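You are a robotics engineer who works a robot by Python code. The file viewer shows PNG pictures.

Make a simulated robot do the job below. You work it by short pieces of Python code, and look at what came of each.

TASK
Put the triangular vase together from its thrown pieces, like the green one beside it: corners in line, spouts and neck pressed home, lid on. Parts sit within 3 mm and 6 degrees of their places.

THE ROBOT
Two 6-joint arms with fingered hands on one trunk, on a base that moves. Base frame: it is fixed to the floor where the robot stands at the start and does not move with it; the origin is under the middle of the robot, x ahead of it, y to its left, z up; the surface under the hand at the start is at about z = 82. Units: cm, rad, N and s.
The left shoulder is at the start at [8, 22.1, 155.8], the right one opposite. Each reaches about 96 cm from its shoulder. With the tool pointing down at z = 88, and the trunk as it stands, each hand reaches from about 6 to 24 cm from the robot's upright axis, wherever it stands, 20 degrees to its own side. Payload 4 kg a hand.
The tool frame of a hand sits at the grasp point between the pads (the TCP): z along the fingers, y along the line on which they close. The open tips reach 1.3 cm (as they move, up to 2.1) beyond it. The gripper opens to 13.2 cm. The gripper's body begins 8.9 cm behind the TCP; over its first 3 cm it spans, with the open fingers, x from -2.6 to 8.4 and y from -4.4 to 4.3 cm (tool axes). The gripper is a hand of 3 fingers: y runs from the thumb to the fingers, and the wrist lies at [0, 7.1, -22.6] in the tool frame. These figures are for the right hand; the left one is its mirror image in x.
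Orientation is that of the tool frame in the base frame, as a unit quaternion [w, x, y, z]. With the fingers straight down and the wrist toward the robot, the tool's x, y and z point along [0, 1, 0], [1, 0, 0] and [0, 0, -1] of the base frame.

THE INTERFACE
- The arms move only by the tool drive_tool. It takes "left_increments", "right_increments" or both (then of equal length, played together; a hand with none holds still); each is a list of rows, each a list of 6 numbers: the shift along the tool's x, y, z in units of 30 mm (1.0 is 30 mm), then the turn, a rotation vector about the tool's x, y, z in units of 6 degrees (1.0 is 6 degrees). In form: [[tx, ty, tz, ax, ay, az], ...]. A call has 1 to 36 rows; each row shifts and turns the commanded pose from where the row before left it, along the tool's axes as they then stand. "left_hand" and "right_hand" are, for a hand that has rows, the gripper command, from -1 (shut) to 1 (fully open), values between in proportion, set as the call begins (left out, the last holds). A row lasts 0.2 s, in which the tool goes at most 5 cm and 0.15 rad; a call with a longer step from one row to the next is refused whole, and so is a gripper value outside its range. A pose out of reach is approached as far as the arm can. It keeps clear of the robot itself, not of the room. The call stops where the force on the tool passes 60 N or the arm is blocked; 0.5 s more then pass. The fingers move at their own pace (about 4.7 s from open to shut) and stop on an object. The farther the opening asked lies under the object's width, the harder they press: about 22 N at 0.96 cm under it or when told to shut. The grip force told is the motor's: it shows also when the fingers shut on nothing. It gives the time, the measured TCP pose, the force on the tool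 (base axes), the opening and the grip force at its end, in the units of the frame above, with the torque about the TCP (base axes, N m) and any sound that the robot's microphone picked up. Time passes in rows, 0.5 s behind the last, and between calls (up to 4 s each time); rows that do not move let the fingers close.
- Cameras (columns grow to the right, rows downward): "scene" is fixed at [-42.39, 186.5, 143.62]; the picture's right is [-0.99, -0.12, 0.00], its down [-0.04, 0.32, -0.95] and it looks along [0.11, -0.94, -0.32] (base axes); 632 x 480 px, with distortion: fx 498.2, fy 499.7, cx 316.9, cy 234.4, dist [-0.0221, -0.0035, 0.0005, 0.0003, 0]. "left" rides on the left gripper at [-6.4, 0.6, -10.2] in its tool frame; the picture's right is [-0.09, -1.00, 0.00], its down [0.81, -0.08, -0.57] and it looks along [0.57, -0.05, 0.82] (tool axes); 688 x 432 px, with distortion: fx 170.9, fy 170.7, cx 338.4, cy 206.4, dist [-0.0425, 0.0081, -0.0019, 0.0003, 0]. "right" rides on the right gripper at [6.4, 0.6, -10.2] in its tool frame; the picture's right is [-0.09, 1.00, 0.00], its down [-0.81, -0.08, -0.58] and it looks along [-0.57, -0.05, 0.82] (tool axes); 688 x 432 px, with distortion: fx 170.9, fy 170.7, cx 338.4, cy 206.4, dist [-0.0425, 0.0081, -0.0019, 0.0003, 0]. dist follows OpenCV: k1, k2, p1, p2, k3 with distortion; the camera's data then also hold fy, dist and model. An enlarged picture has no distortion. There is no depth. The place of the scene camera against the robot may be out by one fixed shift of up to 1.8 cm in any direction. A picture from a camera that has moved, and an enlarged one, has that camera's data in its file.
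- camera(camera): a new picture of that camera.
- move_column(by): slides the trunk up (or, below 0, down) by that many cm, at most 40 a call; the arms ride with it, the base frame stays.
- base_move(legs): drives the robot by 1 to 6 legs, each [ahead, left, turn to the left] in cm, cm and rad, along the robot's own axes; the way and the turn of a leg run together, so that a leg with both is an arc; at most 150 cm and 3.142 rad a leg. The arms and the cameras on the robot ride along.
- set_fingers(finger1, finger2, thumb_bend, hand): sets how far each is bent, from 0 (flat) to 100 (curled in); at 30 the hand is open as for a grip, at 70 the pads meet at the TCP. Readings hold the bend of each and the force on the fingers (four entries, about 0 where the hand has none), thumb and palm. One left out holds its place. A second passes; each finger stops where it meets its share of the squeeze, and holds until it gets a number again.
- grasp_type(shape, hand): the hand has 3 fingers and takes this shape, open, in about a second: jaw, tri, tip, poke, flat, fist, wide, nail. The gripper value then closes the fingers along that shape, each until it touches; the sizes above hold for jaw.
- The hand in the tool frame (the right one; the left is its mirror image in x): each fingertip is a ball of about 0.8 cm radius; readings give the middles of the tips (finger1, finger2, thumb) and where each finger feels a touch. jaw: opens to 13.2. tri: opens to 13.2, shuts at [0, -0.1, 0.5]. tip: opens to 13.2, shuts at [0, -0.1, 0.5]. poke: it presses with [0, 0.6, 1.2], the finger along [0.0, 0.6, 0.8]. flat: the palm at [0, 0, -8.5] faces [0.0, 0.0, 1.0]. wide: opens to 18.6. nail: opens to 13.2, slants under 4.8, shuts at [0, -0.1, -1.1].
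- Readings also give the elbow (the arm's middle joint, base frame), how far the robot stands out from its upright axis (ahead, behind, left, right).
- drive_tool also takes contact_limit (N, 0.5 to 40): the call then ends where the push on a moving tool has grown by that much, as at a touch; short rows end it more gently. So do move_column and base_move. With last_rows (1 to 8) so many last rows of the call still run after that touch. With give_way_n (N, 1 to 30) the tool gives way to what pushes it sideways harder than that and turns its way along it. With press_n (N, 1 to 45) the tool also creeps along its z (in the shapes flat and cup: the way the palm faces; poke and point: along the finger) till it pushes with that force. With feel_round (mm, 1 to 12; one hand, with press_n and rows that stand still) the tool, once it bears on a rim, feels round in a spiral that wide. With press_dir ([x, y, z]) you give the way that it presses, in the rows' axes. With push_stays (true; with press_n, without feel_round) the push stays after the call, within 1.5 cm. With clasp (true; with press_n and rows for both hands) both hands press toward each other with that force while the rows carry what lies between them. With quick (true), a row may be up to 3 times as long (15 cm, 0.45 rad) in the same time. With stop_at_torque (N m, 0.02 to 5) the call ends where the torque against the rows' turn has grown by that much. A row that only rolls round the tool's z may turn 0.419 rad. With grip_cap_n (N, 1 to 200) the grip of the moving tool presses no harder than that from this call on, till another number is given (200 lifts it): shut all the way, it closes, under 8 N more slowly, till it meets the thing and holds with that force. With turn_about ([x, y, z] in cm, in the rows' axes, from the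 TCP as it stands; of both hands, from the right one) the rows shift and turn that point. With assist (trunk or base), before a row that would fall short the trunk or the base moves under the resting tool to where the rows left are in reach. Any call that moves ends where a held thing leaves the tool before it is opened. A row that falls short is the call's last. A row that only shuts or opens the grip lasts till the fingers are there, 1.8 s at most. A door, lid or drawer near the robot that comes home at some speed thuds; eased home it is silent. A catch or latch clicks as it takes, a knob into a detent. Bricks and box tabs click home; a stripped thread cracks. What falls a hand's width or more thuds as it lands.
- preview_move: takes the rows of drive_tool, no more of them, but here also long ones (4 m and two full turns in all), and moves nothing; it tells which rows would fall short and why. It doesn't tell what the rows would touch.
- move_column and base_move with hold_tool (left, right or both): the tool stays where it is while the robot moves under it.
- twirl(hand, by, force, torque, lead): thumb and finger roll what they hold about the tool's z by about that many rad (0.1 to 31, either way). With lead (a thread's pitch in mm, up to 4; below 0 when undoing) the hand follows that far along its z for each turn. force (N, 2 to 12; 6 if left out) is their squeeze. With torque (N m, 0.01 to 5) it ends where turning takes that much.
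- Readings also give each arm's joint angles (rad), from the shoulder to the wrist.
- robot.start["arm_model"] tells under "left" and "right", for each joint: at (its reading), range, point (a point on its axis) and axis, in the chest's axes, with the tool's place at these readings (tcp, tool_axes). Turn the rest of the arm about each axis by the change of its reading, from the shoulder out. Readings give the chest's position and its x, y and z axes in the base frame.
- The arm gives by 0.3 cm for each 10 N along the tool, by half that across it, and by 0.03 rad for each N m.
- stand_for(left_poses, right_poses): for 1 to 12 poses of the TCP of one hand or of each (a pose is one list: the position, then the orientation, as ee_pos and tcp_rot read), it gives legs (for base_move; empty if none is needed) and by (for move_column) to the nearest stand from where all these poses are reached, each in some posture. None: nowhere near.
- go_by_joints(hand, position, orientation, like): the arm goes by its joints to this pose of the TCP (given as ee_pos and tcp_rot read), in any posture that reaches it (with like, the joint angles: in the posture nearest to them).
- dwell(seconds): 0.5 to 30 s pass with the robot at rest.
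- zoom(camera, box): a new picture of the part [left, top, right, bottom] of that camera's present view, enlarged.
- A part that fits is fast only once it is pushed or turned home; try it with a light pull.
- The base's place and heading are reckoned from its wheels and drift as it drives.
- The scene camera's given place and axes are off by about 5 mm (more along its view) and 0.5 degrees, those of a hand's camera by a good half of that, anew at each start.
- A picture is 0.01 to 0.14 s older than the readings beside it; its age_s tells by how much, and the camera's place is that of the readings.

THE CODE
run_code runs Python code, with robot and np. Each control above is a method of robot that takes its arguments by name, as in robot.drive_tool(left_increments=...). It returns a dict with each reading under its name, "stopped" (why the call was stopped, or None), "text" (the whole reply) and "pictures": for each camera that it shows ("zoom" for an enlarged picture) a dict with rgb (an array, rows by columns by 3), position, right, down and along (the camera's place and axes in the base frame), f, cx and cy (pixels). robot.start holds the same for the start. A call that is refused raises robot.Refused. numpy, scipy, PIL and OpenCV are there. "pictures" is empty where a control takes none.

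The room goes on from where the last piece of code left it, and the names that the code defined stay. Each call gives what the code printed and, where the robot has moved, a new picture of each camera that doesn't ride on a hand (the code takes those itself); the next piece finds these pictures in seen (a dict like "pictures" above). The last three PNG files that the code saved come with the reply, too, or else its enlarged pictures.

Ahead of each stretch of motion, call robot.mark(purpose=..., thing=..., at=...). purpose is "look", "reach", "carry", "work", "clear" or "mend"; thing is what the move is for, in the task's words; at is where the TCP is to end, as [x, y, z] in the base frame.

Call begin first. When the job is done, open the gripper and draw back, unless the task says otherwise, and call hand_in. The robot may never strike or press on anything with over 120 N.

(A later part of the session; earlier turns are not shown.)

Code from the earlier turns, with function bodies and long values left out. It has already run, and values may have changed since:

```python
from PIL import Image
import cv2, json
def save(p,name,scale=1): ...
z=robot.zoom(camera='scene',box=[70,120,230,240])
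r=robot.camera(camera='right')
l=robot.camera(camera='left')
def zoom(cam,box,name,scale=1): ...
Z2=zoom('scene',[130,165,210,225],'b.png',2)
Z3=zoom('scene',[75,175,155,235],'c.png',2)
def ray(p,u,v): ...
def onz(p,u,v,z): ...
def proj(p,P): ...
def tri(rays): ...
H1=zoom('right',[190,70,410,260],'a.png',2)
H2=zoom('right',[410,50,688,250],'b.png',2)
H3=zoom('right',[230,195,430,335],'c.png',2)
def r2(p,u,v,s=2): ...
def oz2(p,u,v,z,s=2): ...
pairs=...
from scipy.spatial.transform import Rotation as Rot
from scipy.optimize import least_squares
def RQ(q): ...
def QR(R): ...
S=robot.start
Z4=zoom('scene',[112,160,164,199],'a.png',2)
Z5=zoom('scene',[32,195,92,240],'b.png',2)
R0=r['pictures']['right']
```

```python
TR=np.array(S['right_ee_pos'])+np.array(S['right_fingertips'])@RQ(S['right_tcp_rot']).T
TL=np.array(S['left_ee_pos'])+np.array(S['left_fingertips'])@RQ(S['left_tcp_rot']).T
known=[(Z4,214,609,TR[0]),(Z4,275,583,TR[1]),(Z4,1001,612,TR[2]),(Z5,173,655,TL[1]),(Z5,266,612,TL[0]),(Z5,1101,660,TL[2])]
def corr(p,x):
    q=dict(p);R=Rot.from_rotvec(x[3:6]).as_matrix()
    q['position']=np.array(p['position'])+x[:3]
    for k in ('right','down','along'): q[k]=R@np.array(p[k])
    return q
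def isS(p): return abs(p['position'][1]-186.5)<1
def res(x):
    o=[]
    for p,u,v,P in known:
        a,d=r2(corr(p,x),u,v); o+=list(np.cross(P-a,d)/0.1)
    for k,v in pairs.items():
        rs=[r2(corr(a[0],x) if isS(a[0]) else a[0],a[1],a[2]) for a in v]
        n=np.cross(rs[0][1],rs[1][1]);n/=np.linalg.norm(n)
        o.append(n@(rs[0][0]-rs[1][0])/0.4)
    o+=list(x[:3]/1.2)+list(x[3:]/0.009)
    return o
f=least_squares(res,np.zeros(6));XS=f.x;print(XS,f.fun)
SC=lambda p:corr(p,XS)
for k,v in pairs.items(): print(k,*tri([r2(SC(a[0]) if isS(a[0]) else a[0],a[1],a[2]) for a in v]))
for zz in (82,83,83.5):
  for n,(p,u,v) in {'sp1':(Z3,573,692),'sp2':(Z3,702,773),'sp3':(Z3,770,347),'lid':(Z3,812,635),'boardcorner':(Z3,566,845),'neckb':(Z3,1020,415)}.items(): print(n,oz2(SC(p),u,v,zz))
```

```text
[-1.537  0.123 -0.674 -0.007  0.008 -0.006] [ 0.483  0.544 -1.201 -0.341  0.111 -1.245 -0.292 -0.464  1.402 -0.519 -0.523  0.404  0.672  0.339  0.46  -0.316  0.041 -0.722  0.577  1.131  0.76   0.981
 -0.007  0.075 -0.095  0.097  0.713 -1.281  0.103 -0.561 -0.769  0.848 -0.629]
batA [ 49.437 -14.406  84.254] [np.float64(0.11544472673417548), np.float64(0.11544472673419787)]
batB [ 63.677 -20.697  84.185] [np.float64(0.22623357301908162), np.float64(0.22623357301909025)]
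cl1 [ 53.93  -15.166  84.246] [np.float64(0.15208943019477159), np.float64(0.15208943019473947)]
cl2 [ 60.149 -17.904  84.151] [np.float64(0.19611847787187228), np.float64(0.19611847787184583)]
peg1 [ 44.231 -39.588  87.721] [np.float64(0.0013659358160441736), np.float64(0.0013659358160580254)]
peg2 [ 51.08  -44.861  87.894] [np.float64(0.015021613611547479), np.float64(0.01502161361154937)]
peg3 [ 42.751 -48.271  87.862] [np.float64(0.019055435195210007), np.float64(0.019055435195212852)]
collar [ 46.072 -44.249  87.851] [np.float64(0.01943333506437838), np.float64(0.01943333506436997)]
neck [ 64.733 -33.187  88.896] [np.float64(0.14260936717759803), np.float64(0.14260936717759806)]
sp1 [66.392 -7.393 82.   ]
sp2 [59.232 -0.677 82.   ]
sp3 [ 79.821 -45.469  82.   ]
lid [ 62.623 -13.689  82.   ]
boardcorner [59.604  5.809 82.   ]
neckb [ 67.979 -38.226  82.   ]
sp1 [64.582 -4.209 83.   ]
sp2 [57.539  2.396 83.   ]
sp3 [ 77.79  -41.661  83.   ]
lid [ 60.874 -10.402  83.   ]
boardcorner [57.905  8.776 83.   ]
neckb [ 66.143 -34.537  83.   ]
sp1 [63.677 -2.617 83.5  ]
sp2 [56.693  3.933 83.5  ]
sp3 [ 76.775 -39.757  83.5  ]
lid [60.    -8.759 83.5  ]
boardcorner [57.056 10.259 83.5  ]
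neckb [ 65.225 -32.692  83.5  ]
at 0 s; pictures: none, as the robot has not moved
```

```python
def mosaic(cam='right',nx=3,ny=3,box=(0,0,688,432)):
    ps=[];w=(box[2]-box[0])/nx;h=(box[3]-box[1])/ny
    for j in range(ny):
        for i in range(nx):
            b=[box[0]+i*w,box[1]+j*h,box[0]+(i+1)*w,box[1]+(j+1)*h]
            ps.append(robot.zoom(camera=cam,box=[int(round(a)) for a in b])['pictures']['zoom'])
    return ps
def sample(ps,P,shape):
    out=np.zeros((len(P),3),np.uint8)
    for p in sorted(ps,key=lambda p:p['f']):
        uv=proj(p,P);dz=(P-p['position'])@p['along']
        h,w=p['rgb'].shape[:2]
        ok=(dz>0)&(uv[:,0]>=1)&(uv[:,0]<=w-2)&(uv[:,1]>=1)&(uv[:,1]<=h-2)
        if 'dist' in p: ok&=(np.linalg.norm(P-p['position'],axis=1)<dz*3.2)
        im=cv2.remap(np.asarray(p['rgb'],np.uint8),uv[:,0].reshape(shape).astype(np.float32),uv[:,1].reshape(shape).astype(np.float32),cv2.INTER_CUBIC).reshape(-1,3)
        out[ok]=im[ok]
    return out.reshape(shape+(3,))
def topview(ps,z,c,half,px=1000,grid=5,gain=1.0):
    # picture: up = +x, left = +y
    s=2*half/px;a=(np.arange(px)+.5)*s-half
    Y,X=np.meshgrid(c[1]-a,c[0]-a)
    P=np.c_[X.ravel(),Y.ravel(),np.full(X.size,z)]
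    im=np.clip(sample(ps,P,(px,px))*gain,0,255).astype(np.uint8).copy()
    to=lambda x,y:((c[1]-y+half)/s-.5,(c[0]-x+half)/s-.5)
    if grid:
        for g in np.arange(np.ceil((c[0]-half)/grid)*grid,c[0]+half,grid):
            cv2.putText(im,'%g'%g,(2,int(to(g,0)[1])+4),0,.45,(255,255,0),1)
            for k in np.arange(np.ceil((c[1]-half)/grid)*grid,c[1]+half,grid):
                u,v=to(g,k);cv2.drawMarker(im,(int(round(u)),int(round(v))),(0,255,255),0,6,1)
        for k in np.arange(np.ceil((c[1]-half)/grid)*grid,c[1]+half,grid): cv2.putText(im,'%g'%k,(int(to(0,k)[0])-12,12),0,.45,(255,255,0),1)
    return im,to
M0=mosaic()+[R0,H1,H2,H3]
Image.fromarray(topview(M0,83.3,(62,-32),40,gain=1.3)[0]).save('a.png')
Image.fromarray(topview(M0,90.3,(62,-24),20,grid=2,gain=1.3)[0]).save('b.png')
print(robot.camera(camera='right')['text'])
```

```text
taken
at 0 s; pictures: a.png, b.png
```

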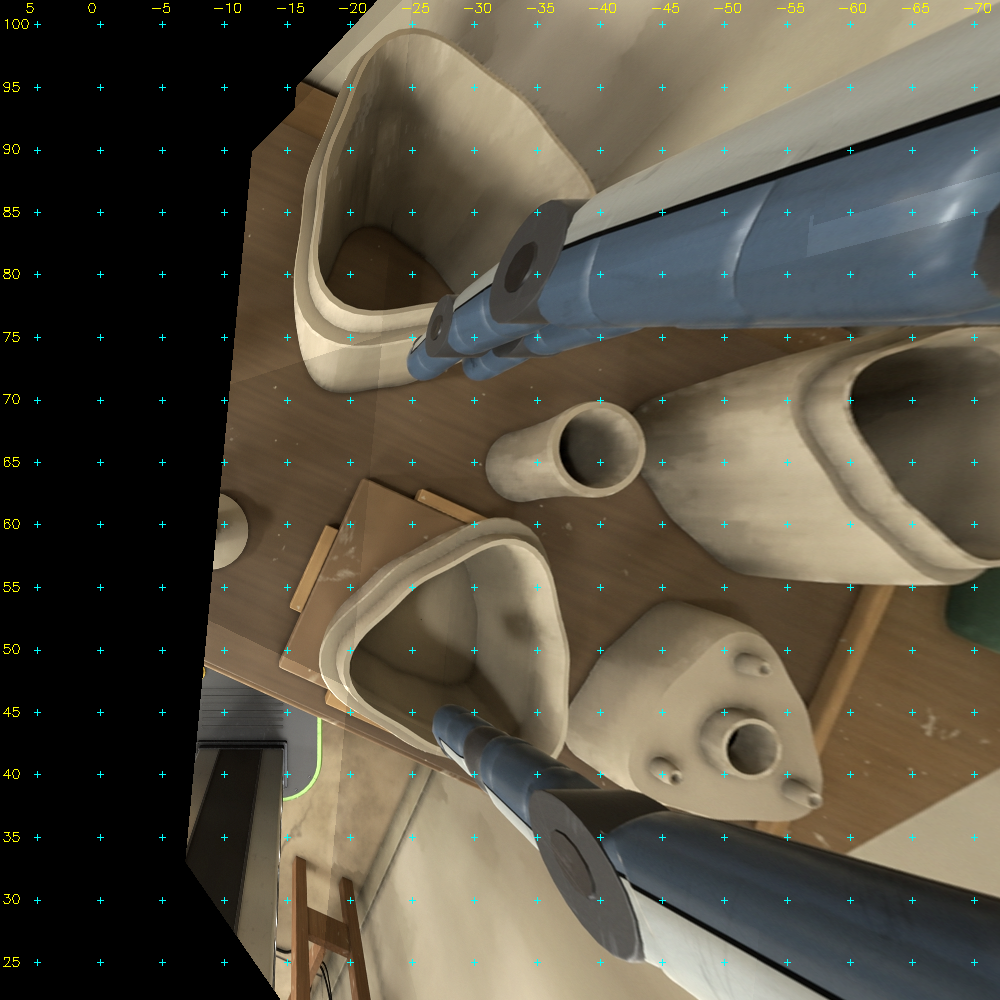

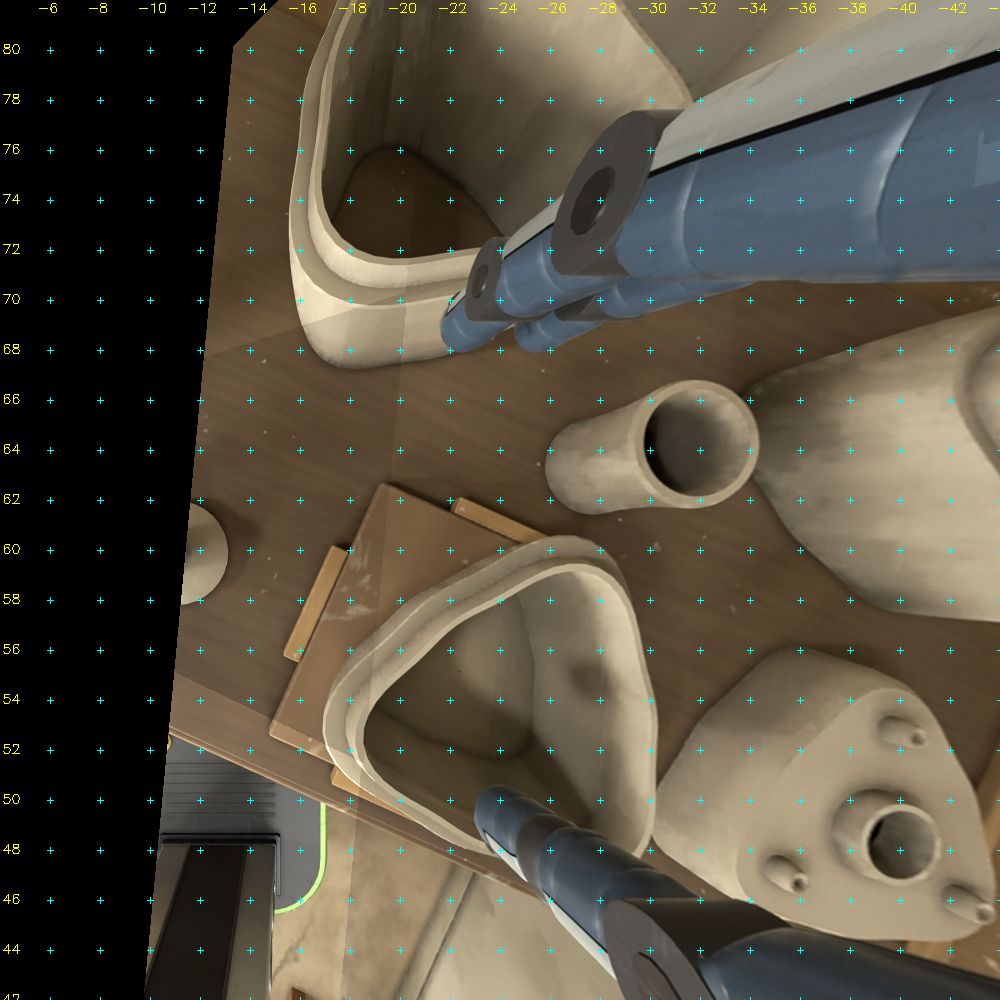

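```python
AM=S['arm_model']['right']
CP=np.array(S['chest position']);CA=np.array(S['chest axes']).T
def fk(q,cp=None,pts=False):
    cp=CP if cp is None else cp
    R=np.eye(3);t=np.zeros(3);J=[]
    for i in range(7):
        a=np.array(AM['axis'][i]);p=np.array(AM['point'][i])
        J.append(cp+CA@(R@p+t))
        if np.linalg.norm(a)<.5: continue
        Ri=Rot.from_rotvec(a/np.linalg.norm(a)*(q[i]-AM['at'][i])).as_matrix()
        t=R@(p-Ri@p)+t;R=R@Ri
    P=cp+CA@(R@np.array(AM['tcp'])+t);Rt=CA@R@np.array(AM['tool_axes']).T
    return (P,Rt,np.array(J)) if pts else (P,Rt)
print(fk(S['right_joint angles'],pts=True))
IDX=[0,1,3,4,5,6];LO=np.array(AM['range'])[IDX,0];HI=np.array(AM['range'])[IDX,1]
def full(x): q=np.zeros(7);q[IDX]=x;return q
def Rdown(yaw):
    a=np.radians(yaw);y=np.array([np.cos(a),np.sin(a),0]);z=np.array([0,0,-1.]);return np.c_[np.cross(y,z),y,z]
def ik(P,R,q0,cp=None,lim=False):
    def f(x):
        p,r=fk(full(x),cp);return np.r_[p-P,20*Rot.from_matrix(r@R.T).as_rotvec()]
    x0=np.array(q0)[IDX]
    s=least_squares(f,np.clip(x0,LO+1e-3,HI-1e-3),bounds=(LO,HI)) if lim else least_squares(f,x0,method='lm')
    return full(s.x),np.linalg.norm(s.fun)
for n,P in {'belly':(76.5,-22.5,88),'upper':(63,-51,88),'sh':(46,-44,85),'v1':(53.5,-25.3,94),'v2':(53.5,-25.3,108),'v3':(53.5,-25.3,116),'sp2':(57,3.3,86),'sp3':(77.2,-40.5,86)}.items():
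    print(n)
    for sg in (1,-1):
        q=np.array(S['right_joint angles'])
        for yaw in range(0,sg*211,sg*10):
            q,e=ik(np.array(P,float),Rdown(yaw),q)
            if yaw%30==0 and (yaw or sg>0): print('  ',yaw,q[IDX].round(2),round(e,2),'OK' if (q[IDX]>LO).all() and (q[IDX]<HI).all() and e<.1 else '--')
```

```text
(array([ 59.745, -22.021,  94.524]), array([[ 0.   ,  1.   ,  0.003],
       [ 1.   ,  0.   , -0.   ],
       [-0.   ,  0.003, -1.   ]]), array([[  8.006, -22.015, 166.225],
       [  8.01 , -22.02 , 155.865],
       [ 15.059, -22.014, 147.1  ],
       [ 34.456, -22.013, 129.012],
       [ 44.17 , -22.017, 122.696],
       [ 66.745, -22.019, 117.106],
       [ 62.261, -22.022, 111.728]]))
belly
   0 [ 0.01  0.88  0.21 -0.   -1.42 -0.01] 11.0 --
   30 [-0.03  0.88  0.21 -0.31 -1.37 -0.38] 10.55 --
   60 [-0.06  0.87  0.21 -0.57 -1.23 -0.73] 9.31 --
   90 [-0.08  0.85  0.21 -0.78 -1.01 -1.07] 7.55 --
   120 [-0.07  0.83  0.21 -0.91 -0.74 -1.41] 5.66 --
   150 [-0.04  0.82  0.21 -0.85 -0.44 -1.9 ] 4.14 --
   180 [ 0.01  0.81  0.21  0.02 -0.23 -3.17] 3.55 --
   210 [ 0.06  0.82  0.21  0.85 -0.45 -4.4 ] 4.17 --
   -30 [ 0.05  0.88  0.21  0.3  -1.37  0.37] 10.57 --
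   -60 [ 0.08  0.87  0.21  0.57 -1.23  0.72] 9.35 --
   -90 [ 0.09  0.85  0.21  0.78 -1.02  1.06] 7.6 --
   -120 [ 0.09  0.83  0.21  0.91 -0.75  1.4 ] 5.7 --
   -150 [ 0.06  0.82  0.21  0.85 -0.45  1.88] 4.17 --
   -180 [ 0.01  0.81  0.21  0.02 -0.23  3.12] 3.55 --
   -210 [-0.04  0.82  0.21 -0.85 -0.44  4.38] 4.14 --
upper
   0 [ 0.44  0.86  0.21 -0.28 -1.47 -0.35] 6.86 --
   30 [ 0.4   0.84  0.21 -0.54 -1.34 -0.72] 5.66 --
   60 [ 0.38  0.82  0.21 -0.75 -1.13 -1.06] 3.87 --
   90 [ 0.39  0.8   0.21 -0.87 -0.86 -1.42] 1.86 --
   120 [ 0.42  0.79  0.21 -0.8  -0.55 -1.91] 0.14 --
   150 [ 0.48  0.92 -0.08 -0.2  -0.14 -2.91] 0.0 --
   180 [ 0.54  0.83  0.12  0.82 -0.47 -4.34] 0.0 --
   210 [ 0.58  0.8   0.21  0.88 -0.82 -4.81] 1.57 --
   -30 [ 0.49  0.86  0.21  0.02 -1.51  0.03] 7.24 --
   -60 [ 0.53  0.85  0.21  0.32 -1.46  0.41] 6.73 --
   -90 [ 0.57  0.84  0.21  0.58 -1.31  0.77] 5.43 --
   -120 [ 0.59  0.82  0.21  0.77 -1.1   1.11] 3.58 --
   -150 [ 0.58  0.8   0.21  0.88 -0.82  1.48] 1.57 --
   -180 [ 0.54  0.75  0.3   0.71 -0.54  2.07] 0.0 OK
   -210 [ 0.48  0.64  0.5  -0.06 -0.45  3.23] 0.0 --
sh
   0 [ 0.45  0.45  0.74 -0.3  -1.83 -0.43] 0.0 OK
   30 [ 0.4   0.36  0.89 -0.54 -1.7  -0.86] 0.0 OK
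   60 [ 0.36  0.24  1.06 -0.69 -1.47 -1.28] 0.0 OK
   90 [ 0.37  0.12  1.21 -0.71 -1.15 -1.71] 0.0 OK
   120 [ 0.43  0.04  1.32 -0.53 -0.83 -2.27] 0.0 OK
   150 [ 0.52  0.01  1.35  0.   -0.66 -3.14] 0.0 --
   180 [ 0.62  0.04  1.32  0.53 -0.83 -4.02] 0.0 --
   210 [ 0.68  0.12  1.21  0.71 -1.16 -4.58] 0.0 --
   -30 [ 0.52  0.49  0.67 -0.   -1.86 -0.  ] 0.0 OK
   -60 [ 0.59  0.45  0.74  0.29 -1.83  0.43] 0.0 OK
   -90 [ 0.65  0.36  0.89  0.54 -1.7   0.86] 0.0 OK
   -120 [ 0.68  0.24  1.06  0.69 -1.47  1.28] 0.0 OK
   -150 [ 0.68  0.12  1.21  0.71 -1.16  1.71] 0.0 OK
   -180 [ 0.62  0.04  1.32  0.53 -0.83  2.27] 0.0 OK
   -210 [ 0.52  0.01  1.35  0.   -0.66  3.14] 0.0 --
v1
   0 [ 0.06  0.42  1.06 -0.05 -2.18 -0.08] 0.0 --
   30 [-0.    0.39  1.12 -0.38 -2.1  -0.61] 0.0 --
   60 [-0.06  0.31  1.23 -0.61 -1.91 -1.09] 0.0 OK
   90 [-0.08  0.21  1.38 -0.7  -1.63 -1.51] 0.0 OK
   120 [-0.07  0.11  1.51 -0.64 -1.32 -1.96] 0.0 OK
   150 [-0.01  0.03  1.59 -0.39 -1.03 -2.51] 0.0 OK
   180 [ 0.09  0.01  1.62  0.07 -0.93 -3.25] 0.0 --
   210 [ 0.17  0.05  1.57  0.48 -1.1  -3.94] 0.0 --
   -30 [ 0.13  0.4   1.09  0.3  -2.14  0.47] 0.0 --
   -60 [ 0.19  0.33  1.2   0.56 -1.97  0.96] 0.0 OK
   -90 [ 0.22  0.24  1.34  0.69 -1.72  1.4 ] 0.0 OK
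   -120 [ 0.22  0.13  1.47  0.67 -1.4   1.83] 0.0 OK
   -150 [ 0.17  0.05  1.57  0.48 -1.1   2.34] 0.0 OK
   -180 [ 0.09  0.01  1.62  0.07 -0.93  3.04] 0.0 --
   -210 [-0.01  0.03  1.59 -0.39 -1.03  3.77] 0.0 --
v2
   0 [ 0.06  0.43  1.46 -0.08 -2.59 -0.11] 0.0 --
   30 [-0.    0.4   1.51 -0.53 -2.47 -0.85] 0.0 --
   60 [-0.06  0.33  1.61 -0.74 -2.22 -1.37] 0.0 --
   90 [-0.08  0.24  1.74 -0.75 -1.93 -1.78] 0.0 OK
   120 [-0.07  0.15  1.86 -0.62 -1.64 -2.19] 0.0 OK
   150 [-0.01  0.09  1.94 -0.34 -1.41 -2.66] 0.0 OK
   180 [ 0.09  0.07  1.97  0.06 -1.34 -3.22] 0.0 --
   210 [ 0.17  0.1   1.92  0.43 -1.46 -3.76] 0.0 --
   -30 [ 0.13  0.41  1.49  0.43 -2.52  0.67] 0.0 --
   -60 [ 0.19  0.35  1.58  0.71 -2.3   1.24] 0.0 --
   -90 [ 0.22  0.27  1.7   0.77 -2.01  1.67] 0.0 --
   -120 [ 0.22  0.18  1.83  0.67 -1.72  2.07] 0.0 OK
   -150 [ 0.17  0.1   1.92  0.43 -1.46  2.52] 0.0 OK
   -180 [ 0.09  0.07  1.97  0.06 -1.34  3.06] 0.0 --
   -210 [-0.01  0.09  1.94 -0.34 -1.41  3.62] 0.0 --
v3
   0 [ 0.06  0.5   1.6  -0.12 -2.79 -0.16] 0.0 --
   30 [-0.    0.47  1.64 -0.71 -2.63 -1.06] 0.0 --
   60 [-0.06  0.41  1.74 -0.88 -2.37 -1.57] 0.0 --
   90 [-0.08  0.33  1.87 -0.83 -2.09 -1.95] 0.0 --
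   120 [-0.07  0.25  1.99 -0.64 -1.82 -2.32] 0.0 OK
   150 [-0.01  0.18  2.08 -0.33 -1.63 -2.74] 0.0 OK
   180 [ 0.09  0.17  2.1   0.05 -1.57 -3.21] 0.0 --
   210 [ 0.17  0.2   2.06  0.43 -1.67 -3.66] 0.0 --
   -30 [ 0.13  0.48  1.63  0.6  -2.69  0.86] 0.0 --
   -60 [ 0.19  0.43  1.71  0.86 -2.44  1.45] 0.0 --
   -90 [ 0.22  0.35  1.83  0.86 -2.16  1.85] 0.0 --
   -120 [ 0.22  0.27  1.96  0.7  -1.89  2.22] 0.0 OK
   -150 [ 0.17  0.2   2.06  0.43 -1.67  2.62] 0.0 OK
   -180 [ 0.09  0.17  2.1   0.05 -1.57  3.08] 0.0 --
   -210 [-0.01  0.18  2.08 -0.33 -1.63  3.54] 0.0 --
sp2
   0 [-0.43  0.8   0.21  0.27 -1.52  0.34] 3.76 --
   30 [-0.48  0.8   0.21 -0.03 -1.56 -0.03] 4.12 --
   60 [-0.54  0.79  0.21 -0.32 -1.51 -0.41] 3.61 --
   90 [-0.58  0.78  0.21 -0.57 -1.37 -0.76] 2.32 --
   120 [-0.6   0.76  0.21 -0.77 -1.15 -1.1 ] 0.47 --
   150 [-0.59  0.96 -0.27 -1.13 -0.69 -1.11] 0.0 --
   180 [-0.54  1.02 -0.46 -1.74 -0.34 -0.96] 0.0 --
   210 [-0.47  1.04 -0.51 -3.34 -0.18  0.15] 0.0 --
   -30 [-0.38  0.78  0.21  0.53 -1.4   0.7 ] 2.6 --
   -60 [-0.35  0.76  0.21  0.74 -1.2   1.04] 0.83 --
   -90 [-0.36  0.94 -0.21  1.06 -0.76  1.12] 0.0 --
   -120 [-0.4   1.01 -0.44  1.6  -0.4   1.01] 0.0 --
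   -150 [-0.47  1.04 -0.51  2.94 -0.18  0.15] 0.0 --
   -180 [-0.54  1.02 -0.46  4.54 -0.34 -0.96] 0.0 --
   -210 [-0.59  0.96 -0.27  5.15 -0.69 -1.11] 0.0 --
sp3
   0 [ 0.24  0.87  0.21 -0.16 -1.32 -0.18] 13.65 --
   30 [ 0.21  0.86  0.21 -0.45 -1.22 -0.53] 12.83 --
   60 [ 0.19  0.84  0.21 -0.7  -1.05 -0.86] 11.37 --
   90 [ 0.19  0.83  0.21 -0.89 -0.81 -1.18] 9.6 --
   120 [ 0.21  0.81  0.21 -0.99 -0.53 -1.53] 7.95 --
   150 [ 0.24  0.8   0.21 -0.74 -0.23 -2.2 ] 6.94 --
   180 [ 0.28  0.8   0.21  0.74 -0.23 -4.08] 6.93 --
   210 [ 0.32  0.81  0.21  0.99 -0.53 -4.75] 7.95 --
   -30 [ 0.28  0.87  0.21  0.16 -1.32  0.18] 13.65 --
   -60 [ 0.31  0.86  0.21  0.45 -1.22  0.54] 12.82 --
   -90 [ 0.33  0.84  0.21  0.7  -1.05  0.87] 11.36 --
   -120 [ 0.33  0.83  0.21  0.89 -0.81  1.18] 9.59 --
   -150 [ 0.32  0.81  0.21  0.99 -0.53  1.53] 7.95 --
   -180 [ 0.28  0.8   0.21  0.74 -0.23  2.2 ] 6.93 --
   -210 [ 0.24  0.8   0.21 -0.74 -0.23  4.09] 6.94 --
at 0 s; pictures: none, as the robot has not moved
```

```python
def rad(th,R,phi,a): return R*(1+sum(ak*np.cos(3*(k+1)*(th-phi)) for k,ak in enumerate(a)))
bel={'in':[(H2,[(368,520),(385,440),(410,370),(460,292),(505,245),(560,208),(640,178),(720,166),(850,175),(950,175),(1010,188),(1080,225),(1150,257),(1195,285),(1207,325),(1195,370),(1160,420),(1100,466),(950,564),(750,680),(580,761),(480,798)]),
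 (SC(Z3),[(155,243),(200,259),(300,270),(450,275),(540,270),(590,250),(640,212),(652,188),(620,172),(450,181),(300,200),(200,218)])],
 'ledge':[(H2,[(290,490),(303,370),(320,320),(370,235),(440,160),(520,110),(640,76),(800,85),(950,87),(1010,102),(1100,152),(1190,195),(1230,240)]),
 (SC(Z3),[(135,285),(200,298),(300,308),(450,316),(540,313),(600,297),(660,255),(695,222),(700,205)])]}
def curve(c,z,R,phi,a,n=360):
    th=np.linspace(0,2*np.pi,n,endpoint=False);r_=rad(th,R,phi,a)
    return np.c_[c[0]+r_*np.cos(th),c[1]+r_*np.sin(th),np.full(n,z)]
def cres(p,pts,C):
    uv=proj(p,C);pts=(np.array(pts,float)+.5)/2-.5;o=[]
    for q in pts:
        i=np.argmin(((uv-q)**2).sum(1));t=uv[(i+1)%len(uv)]-uv[i-1];t/=np.linalg.norm(t)
        o.append(((q-uv[i])@np.array([-t[1],t[0]]))*((C[i]-p['position'])@p['along'])/p['f'])
    return o
def fitring(D,x0):
    def f(x):
        o=[]
        for k,(z,R) in zip(('in','ledge'),(x[3:5],x[5:7])):
            C=curve(x[:2],z,R,x[2],x[7:9],720)
            for p,pts in D[k]: o+=cres(p,pts,C)
        return o
    s=least_squares(f,x0,diff_step=1e-4,loss='soft_l1',f_scale=.1);print(s.x,np.degrees(s.x[2]),np.std(s.fun));return s.x
xb=fitring(bel,[76.3,-22.6,2.15,90.8,6,89.8,7.2,.13,.02])
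foot={'in':[(H1,[(349,560),(358,480),(367,400),(400,355),(450,338),(510,353),(600,412),(720,497),(790,583),(840,640),(850,690),(820,730),(700,765),(560,780),(470,776)]),
 (SC(Z2),[(210,408),(235,440),(280,460),(340,463),(450,445),(560,414),(615,392),(580,378),(450,375),(300,377),(230,388)])],
 'ledge':[(H1,[(322,500),(330,390),(345,300),(390,248),(440,235),(510,255),(600,315),(700,398),(800,490),(870,575),(905,630),(908,680),(880,716)]),
 (SC(Z2),[(168,435),(200,478),(250,502),(330,508),(450,484),(560,452),(660,425),(670,415)])]}
xf=fitring(foot,[53.3,-25.3,1.68,89.8,5.2,88.8,6.5,.13,.02])
upp={'in':[(H3,[(780,755),(830,712),(900,676),(1000,642),(1070,628),(1130,640),(1160,700),(1160,760),(1110,797),(1000,800),(880,790),(800,775)]),
 (SC(Z2),[(190,235),(220,251),(290,250),(450,232),(560,217),(582,207),(500,187),(400,175),(250,184)])],
 'ledge':[(H3,[(733,725),(770,688),(850,643),(950,600),(1050,572),(1120,578),(1165,615)]),
 (SC(Z2),[(150,275),(190,288),(280,286),(450,268),(600,245),(630,232)])]}
xu=fitring(upp,[63,-51,1.1,90.8,5.8,89.8,7,.13,.02])
L0=l['pictures']['left']
for zz in (80,84,88): print('shelf edge',zz,[oz2(L0,u,v,zz) for u,v in [(330,0),(320,300),(338,690),(365,0),(355,400)]])
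print('scene shelf corner',[oz2(SC(Z5),978,705,zz) for zz in (84,86,88,90)],[oz2(SC(Z5),0,955,zz) for zz in (84,86,88,90)])
Z6=zoom('scene',[0,0,240,300],'a.png',2)
```

```text
[ 78.951 -20.729   3.884  92.494   5.934  90.294   6.908   0.035   0.808] 222.52493995622507 0.8039890812804223
[ 53.227 -24.805   1.685  90.725   5.375  89.802   6.605   0.148   0.038] 96.54464653886072 0.1260613669149969
[ 65.943 -50.365  -5.875  91.06    6.124  90.554   7.192   1.848  -3.327] -336.6001424693066 0.5408710600934356
shelf edge 80 [array([74.981, 27.81 , 80.   ]), array([82.909, 42.984, 80.   ]), array([127.363, 136.779,  80.   ]), array([73.287, 27.647, 80.   ]), array([84.234, 51.86 , 80.   ])]
shelf edge 84 [array([72.121, 28.748, 84.   ]), array([78.75 , 41.437, 84.   ]), array([115.923, 119.868,  84.   ]), array([70.704, 28.612, 84.   ]), array([79.859, 48.859, 84.   ])]
shelf edge 88 [array([69.261, 29.687, 88.   ]), array([74.591, 39.89 , 88.   ]), array([104.483, 102.958,  88.   ]), array([68.121, 29.577, 88.   ]), array([75.483, 45.858, 88.   ])]
scene shelf corner [array([68.71, 13.39, 84.  ]), array([64.888, 19.268, 86.   ]), array([61.067, 25.146, 88.   ]), array([57.245, 31.023, 90.   ])] [array([77.302, 29.251, 84.   ]), array([73.188, 34.59 , 86.   ]), array([69.075, 39.93 , 88.   ]), array([64.962, 45.269, 90.   ])]
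at 0 s; pictures: a.png
```

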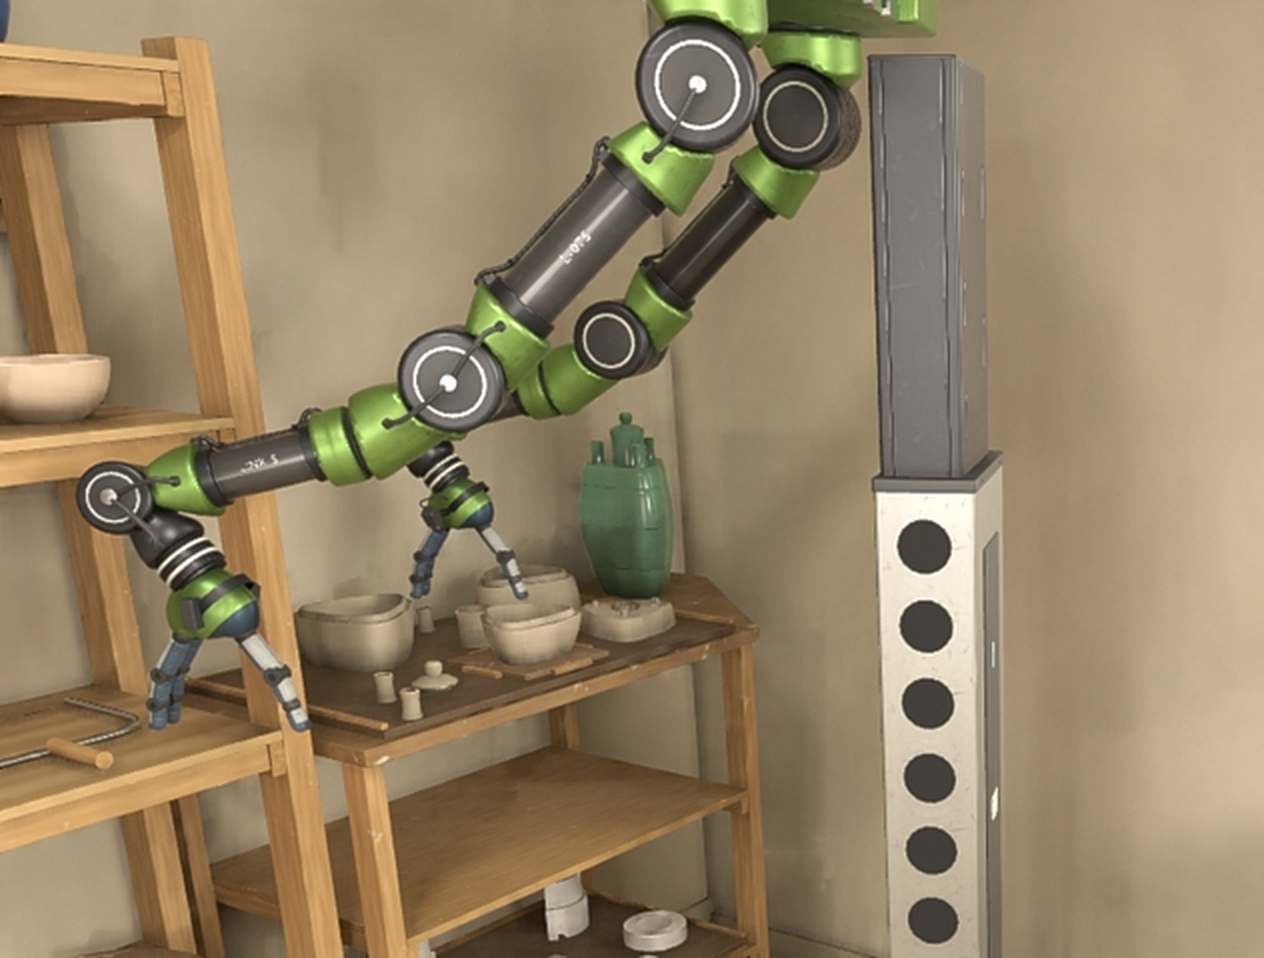

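```python
def fitring(D,x0):
    def f(x):
        o=[]
        for k,(z,R) in zip(('in','ledge'),(x[3:5],x[5:7])):
            C=curve(x[:2],z,R,x[2],x[7:9],720)
            for p,pts in D[k]: o+=cres(p,pts,C)
        return o+[(x[7]-.148)*20,(x[8]-.035)*20]+list((x[:7]-np.array(x0[:7]))*.05)
    s=least_squares(f,x0,diff_step=1e-5,loss='soft_l1',f_scale=.1,bounds=(np.array(x0)-[2,2,.3,1.2,1,1.2,1,.03,.03],np.array(x0)+[2,2,.3,1.2,1,1.2,1,.03,.03]));print(s.x,np.degrees(s.x[2]),np.std(s.fun));return s.x
xb=fitring(bel,[75.6,-22,2.3,91.5,6,90.5,7.2,.148,.035])
xu=fitring(upp,[63,-50,1.1,91.5,5.5,90.5,6.7,.148,.035])
def overlay(p,Cs,name=None,s=2,gain=1.0):
    im=cv2.resize(np.clip(np.asarray(p['rgb'])*gain,0,255).astype(np.uint8),None,fx=s,fy=s,interpolation=cv2.INTER_CUBIC)
    cols=[(255,0,0),(0,255,0),(0,200,255),(255,0,255),(255,255,0)]
    for k,C in enumerate(Cs):
        ok=(C-p['position'])@p['along']>0.5
        for u,v in ((proj(p,C)+.5)*s-.5)[ok]:
            if abs(u)<1e4 and abs(v)<1e4: cv2.circle(im,(int(round(u)),int(round(v))),1,cols[k%5],-1)
    if name: Image.fromarray(im).save(name)
    return im
def rc(x,n=120): return [curve(x[:2],x[3],x[4],x[2],x[7:9],n),curve(x[:2],x[5],x[6],x[2],x[7:9],n)]
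Z0=z['pictures']['zoom']
_=overlay(SC(Z0),rc(xb)+rc(xf)+rc(xu),'a.png');_=overlay(H1,rc(xf),'b.png');_=overlay(H2,rc(xb),'c.png')
```

```text
[ 77.282 -23.015   2.369  91.208   6.536  90.277   7.763   0.148   0.037] 135.74130889497786 0.14779609432571977
[ 65.    -49.945   1.225  91.09    5.57   90.222   6.717   0.151   0.035] 70.1976082669705 0.12848823448244723
at 0 s; pictures: a.png, b.png, c.png
```

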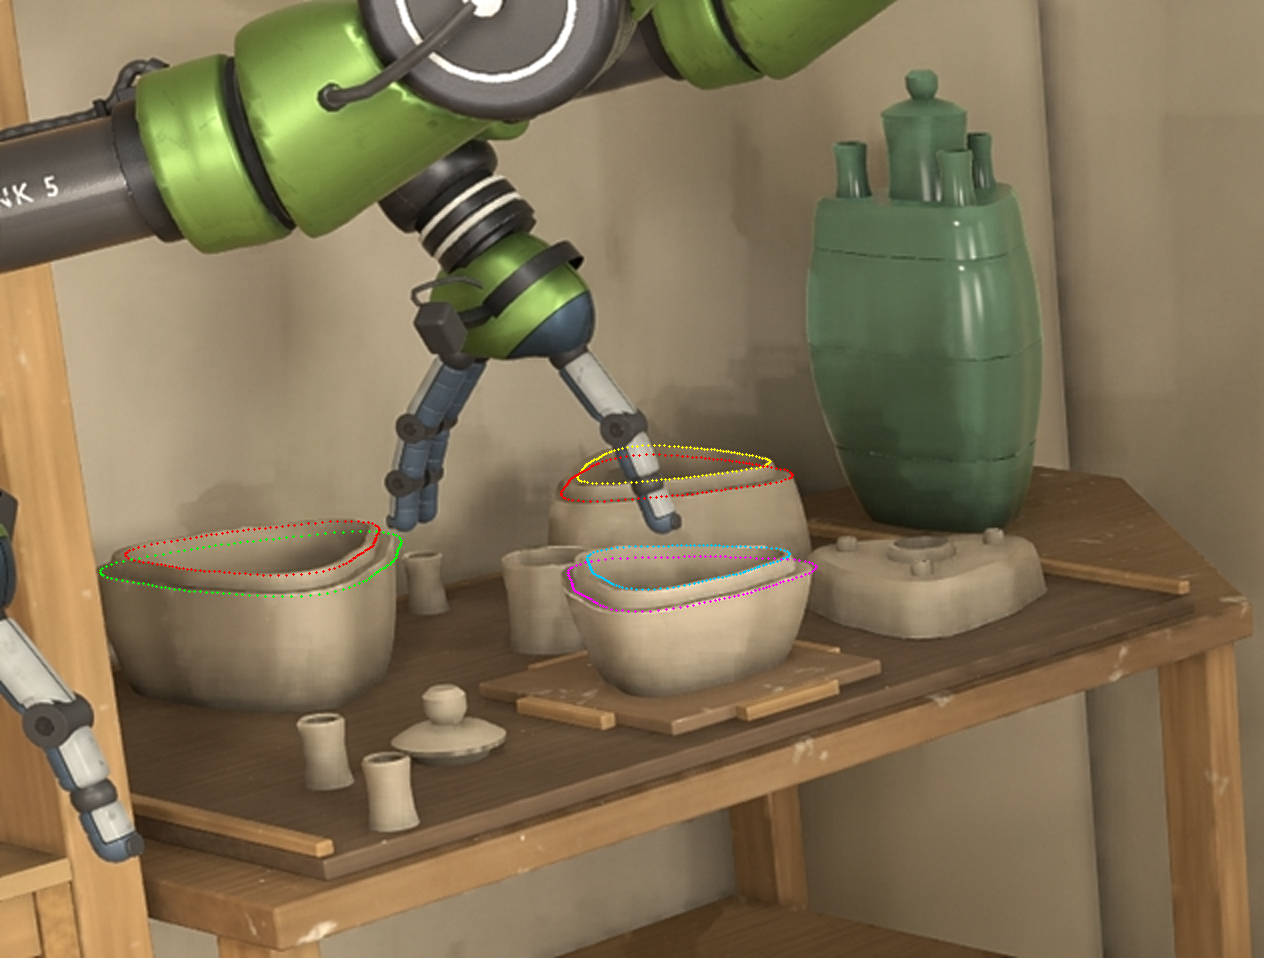

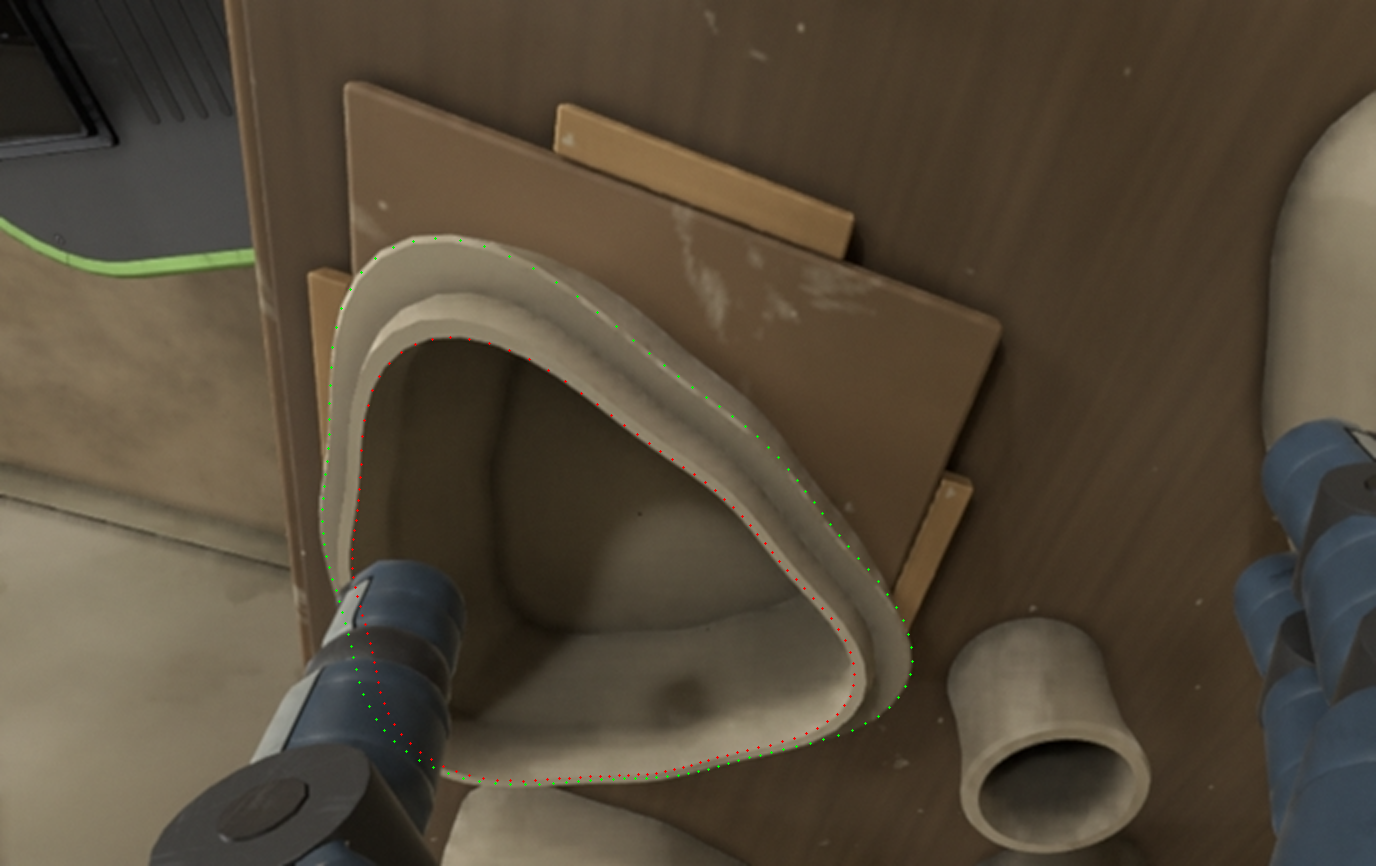

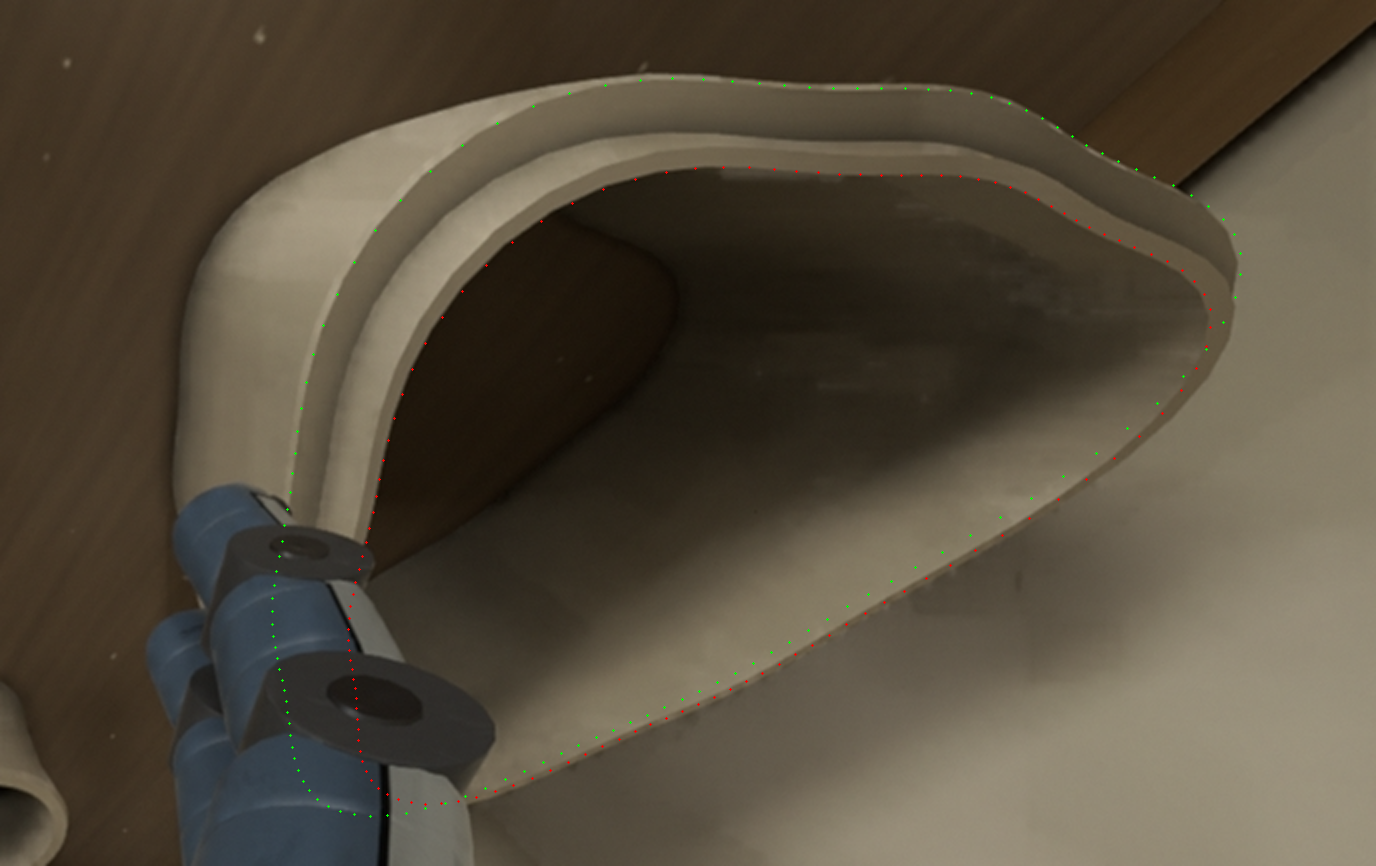

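```python
from scipy.interpolate import CubicSpline, PchipInterpolator
ST={'r':S}
def upd(r,show=True):
    ST['r']=r
    if show:
        P,R=pose();print('t',r['time'],'stop',r['stopped'],'P',P,'yaw %.2f'%yawof(R),'z',R[:,2],'F',r['right_ft_force'],'T',r['right_torque'],'gap',r['right_finger_gap'],'grip',r['right_gripper_force'],'ff',r['right_finger forces'],'q',r['right_joint angles'],'chest',r['chest position'][2])
        for ln in r['text'].split('\n'):
            if not ln.startswith(('left_','right_','time','trunk','robot x','stands','chest')) or 'touch' in ln: print('   >',ln)
    return r
def pose(): r=ST['r'];return np.array(r['right_ee_pos'],float),RQ(r['right_tcp_rot'])
def yawof(R): return np.degrees(np.arctan2(R[1,1],R[0,1]))
CMD={'P':pose()[0],'R':pose()[1]}
def plan(P1,R1,via=(),v=3.0,w=0.135,nmin=3,start=None):
    P0,R0_=(CMD['P'],CMD['R']) if start is None else start
    ctrl=np.array([P0]+[np.array(a,float) for a in via]+[np.array(P1,float)])
    # Bezier through control points: a flowing path
    t=np.linspace(0,1,400);from scipy.special import comb
    n=len(ctrl)-1;B=sum(comb(n,k)*(t**k*(1-t)**(n-k))[:,None]*ctrl[k] for k in range(n+1))
    s=np.r_[0,np.cumsum(np.linalg.norm(np.diff(B,axis=0),axis=1))];L=s[-1]
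    rv=Rot.from_matrix(R1@R0_.T).as_rotvec()
    for N in range(nmin,200):
        k=np.arange(N)+.5;ramp=min(3.,N/2);sp=np.minimum(1,np.minimum(k,N-k)/ramp);sp/=sp.sum()
        if sp.max()*L<=v and sp.max()*np.linalg.norm(rv)<=w: break
    u=np.cumsum(sp);out=[]
    for a in u:
        P=np.array([np.interp(a*L,s,B[:,i]) for i in range(3)]) if L>1e-9 else P0
        out.append((P,Rot.from_rotvec(rv*a).as_matrix()@R0_))
    return out
def torows(ps,start=None):
    P,R=(CMD['P'],CMD['R']) if start is None else start;rows=[]
    for P1,R1 in ps:
        rows.append([float(a) for a in np.r_[R.T@(P1-P)/3,np.degrees(Rot.from_matrix(R.T@R1).as_rotvec())/6]]);P,R=P1,R1
    return rows
def check(ps,every=3):
    q=np.array(ST['r']['right_joint angles']);cp=np.array(ST['r']['chest position'])
    for i,(P,R) in enumerate(ps):
        q,e=ik(P,R,q,cp);ok=(q[IDX]>LO).all() and (q[IDX]<HI).all() and e<.1
        if i%every==0 or i==len(ps)-1 or not ok: print(i,P.round(1),round(yawof(R)),q[IDX].round(2),round(e,2),'OK' if ok else '--')
def run(ps,**kw):
    r=robot.drive_tool(right_increments=torows(ps),**kw);upd(r)
    if r['stopped'] or any(k in kw for k in('press_n','give_way_n')): CMD['P'],CMD['R']=pose()
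    else: CMD['P'],CMD['R']=ps[-1]
    return r
def column(by,**kw):
    z0=ST['r']['chest position'][2];r=upd(robot.move_column(by=by,**kw))
    if 'hold_tool' not in kw: CMD['P']=CMD['P']+[0,0,r['chest position'][2]-z0]
    return r
ps=plan([76.2,-22.1,104],Rdown(135.7),via=[[66,-22,97]])
check(ps);print(robot.preview_move(right_increments=torows(ps))['text'])
for dz in (-10,-12,-14): print(dz,ik(np.array([76.3,-22.2,89.5]),Rdown(135.7),[0,.5,0,.8,-.7,-.8,-2],CP+[0,0,dz]),ik(np.array([53.2,-24,99.5]),Rdown(96.5),[0,.5,0,.8,-.7,-.8,-2],CP+[0,0,dz]))
```

```text
0 [ 60.3 -22.   94.4] 1 [-0.    0.72  0.56 -0.01 -1.98 -0.02] 0.0 OK
3 [ 62.5 -22.   95.4] 19 [-0.04  0.86  0.33 -0.19 -1.86 -0.28] 0.0 OK
5 [ 64.3 -22.   96.4] 34 [-0.06  0.93  0.21 -0.34 -1.76 -0.49] 0.19 --
6 [ 65.2 -22.   97. ] 41 [-0.08  0.94  0.21 -0.4  -1.72 -0.59] 0.24 --
7 [ 66.1 -22.   97.5] 49 [-0.09  0.95  0.21 -0.47 -1.68 -0.7 ] 0.23 --
8 [ 67. -22.  98.] 57 [-0.09  0.96  0.21 -0.53 -1.64 -0.8 ] 0.17 --
9 [ 67.9 -22.   98.6] 64 [-0.1   0.97  0.21 -0.58 -1.59 -0.9 ] 0.07 OK
12 [ 70.5 -22.1 100.2] 87 [-0.11  0.86  0.48 -0.69 -1.5  -1.29] 0.0 OK
15 [ 73.2 -22.1 102. ] 109 [-0.11  0.81  0.63 -0.7  -1.32 -1.66] 0.0 OK
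18 [ 75.6 -22.1 103.6] 131 [-0.08  0.79  0.71 -0.61 -1.13 -2.04] 0.0 OK
20 [ 76.2 -22.1 104. ] 136 [-0.08  0.79  0.72 -0.58 -1.09 -2.13] 0.0 OK
every row is in reach
right fingertips at the last pose, as now bent (base frame): [[69.8, -17.9, 103.6], [71.5, -16.2, 103.6], [81.3, -27.4, 103.7]]
-10 (array([-0.075,  0.902,  0.   ,  0.376, -0.668, -0.891, -1.966]), np.float64(5.585151278155671e-14)) (array([-0.113,  0.233,  0.   ,  1.798, -0.752, -1.918, -1.88 ]), np.float64(3.4186051365086375e-14))
-12 (array([-0.075,  0.833,  0.   ,  0.571, -0.613, -0.993, -2.059]), np.float64(2.426276192123105e-14)) (array([-0.113,  0.253,  0.   ,  1.833, -0.767, -1.958, -1.92 ]), np.float64(3.40778765708933e-14))
-14 (array([-0.075,  0.803,  0.   ,  0.688, -0.584, -1.065, -2.116]), np.float64(2.19551176645415e-14)) (array([-0.113,  0.275,  0.   ,  1.865, -0.783, -1.997, -1.962]), np.float64(3.862595203240912e-14))
at 0 s; pictures: scene
```

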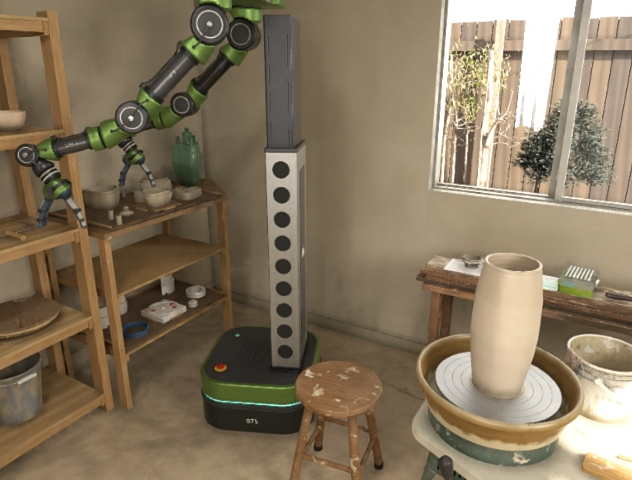

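```python
p1=plan([63.8,-22,98.0],Rdown(52));check(p1,2)
p2=plan([76.2,-22.1,104],Rdown(135.7),start=p1[-1]);check(p1+p2,4)
VIEWS={'0':dict(ps=M0,P=pose()[0],R=pose()[1],raw=R0)}
def snap(name,nx=3,ny=3):
    raw=robot.camera(camera='right')['pictures']['right'];P,R=pose()
    VIEWS[name]=dict(ps=mosaic(nx=nx,ny=ny)+[raw],P=P,R=R,raw=raw,tips=np.array(ST['r']['right_fingertips']));return VIEWS[name]
robot.mark(purpose='reach',thing='belly ring of the vase',at=[76.2,-22.1,89.5])
run(p1);snap('1');VIEWS['1']['sc']=robot.zoom(camera='scene',box=[90,140,180,208])['pictures']['zoom']
run(p2);snap('2');VIEWS['2']['sc']=robot.zoom(camera='scene',box=[65,135,155,203])['pictures']['zoom']
save(VIEWS['1']['raw'],'a.png',2);save(VIEWS['2']['raw'],'b.png',2)
```

```text
0 [ 60.2 -22.   94.4] 1 [-0.    0.72  0.57 -0.01 -1.99 -0.02] 0.0 OK
2 [ 60.9 -22.   95.1] 11 [-0.02  0.74  0.56 -0.12 -1.98 -0.18] 0.0 OK
4 [ 62.  -22.   96.1] 26 [-0.05  0.74  0.57 -0.28 -1.96 -0.42] 0.0 OK
6 [ 63.  -22.   97.2] 41 [-0.08  0.73  0.64 -0.42 -1.93 -0.67] 0.0 OK
8 [ 63.7 -22.   97.9] 51 [-0.09  0.71  0.69 -0.5  -1.89 -0.84] 0.0 OK
9 [ 63.8 -22.   98. ] 52 [-0.09  0.71  0.7  -0.51 -1.89 -0.86] 0.0 OK
0 [ 60.2 -22.   94.4] 1 [-0.    0.72  0.57 -0.01 -1.99 -0.02] 0.0 OK
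4 [ 62.  -22.   96.1] 26 [-0.05  0.74  0.57 -0.28 -1.96 -0.42] 0.0 OK
8 [ 63.7 -22.   97.9] 51 [-0.09  0.71  0.69 -0.5  -1.89 -0.84] 0.0 OK
12 [ 65.5 -22.   98.8] 63 [-0.1   0.73  0.69 -0.59 -1.8  -1.03] 0.0 OK
16 [ 70. -22. 101.] 94 [-0.11  0.75  0.71 -0.7  -1.52 -1.47] 0.0 OK
20 [ 74.5 -22.1 103.2] 124 [-0.09  0.77  0.74 -0.65 -1.2  -1.93] 0.0 OK
23 [ 76.2 -22.1 104. ] 136 [-0.08  0.79  0.72 -0.58 -1.09 -2.13] 0.0 OK
t 3.5 stop None P [ 63.58 -22.17  98.09] yaw 52.19 z [ 0.003  0.001 -1.   ] F [0.1, 0.3, -0.5] T [0.02, -0.02, 0.02] gap 13.18 grip 0.1 ff [0.1, 0.0, 0.0, 0.0, 0.0, 0.0] q [-0.091, 0.667, 0.0, 0.787, -0.52, -1.92, -0.881] chest 155.85
   > right joints allow a turn about the tool's z of: [3.84, -2.094]
t 6.8 stop None P [ 76.05 -22.23 104.1 ] yaw 135.80 z [ 0.  0. -1.] F [0.4, -0.6, -0.1] T [-0.02, 0.01, -0.02] gap 13.18 grip 0.0 ff [0.1, 0.0, 0.0, 0.1, 0.0, 0.1] q [-0.075, 0.756, 0.0, 0.805, -0.565, -1.119, -2.157] chest 155.85
   > right joints allow a turn about the tool's z of: [0.524, -0.524]
at 7 s; pictures: scene, a.png, b.png
```

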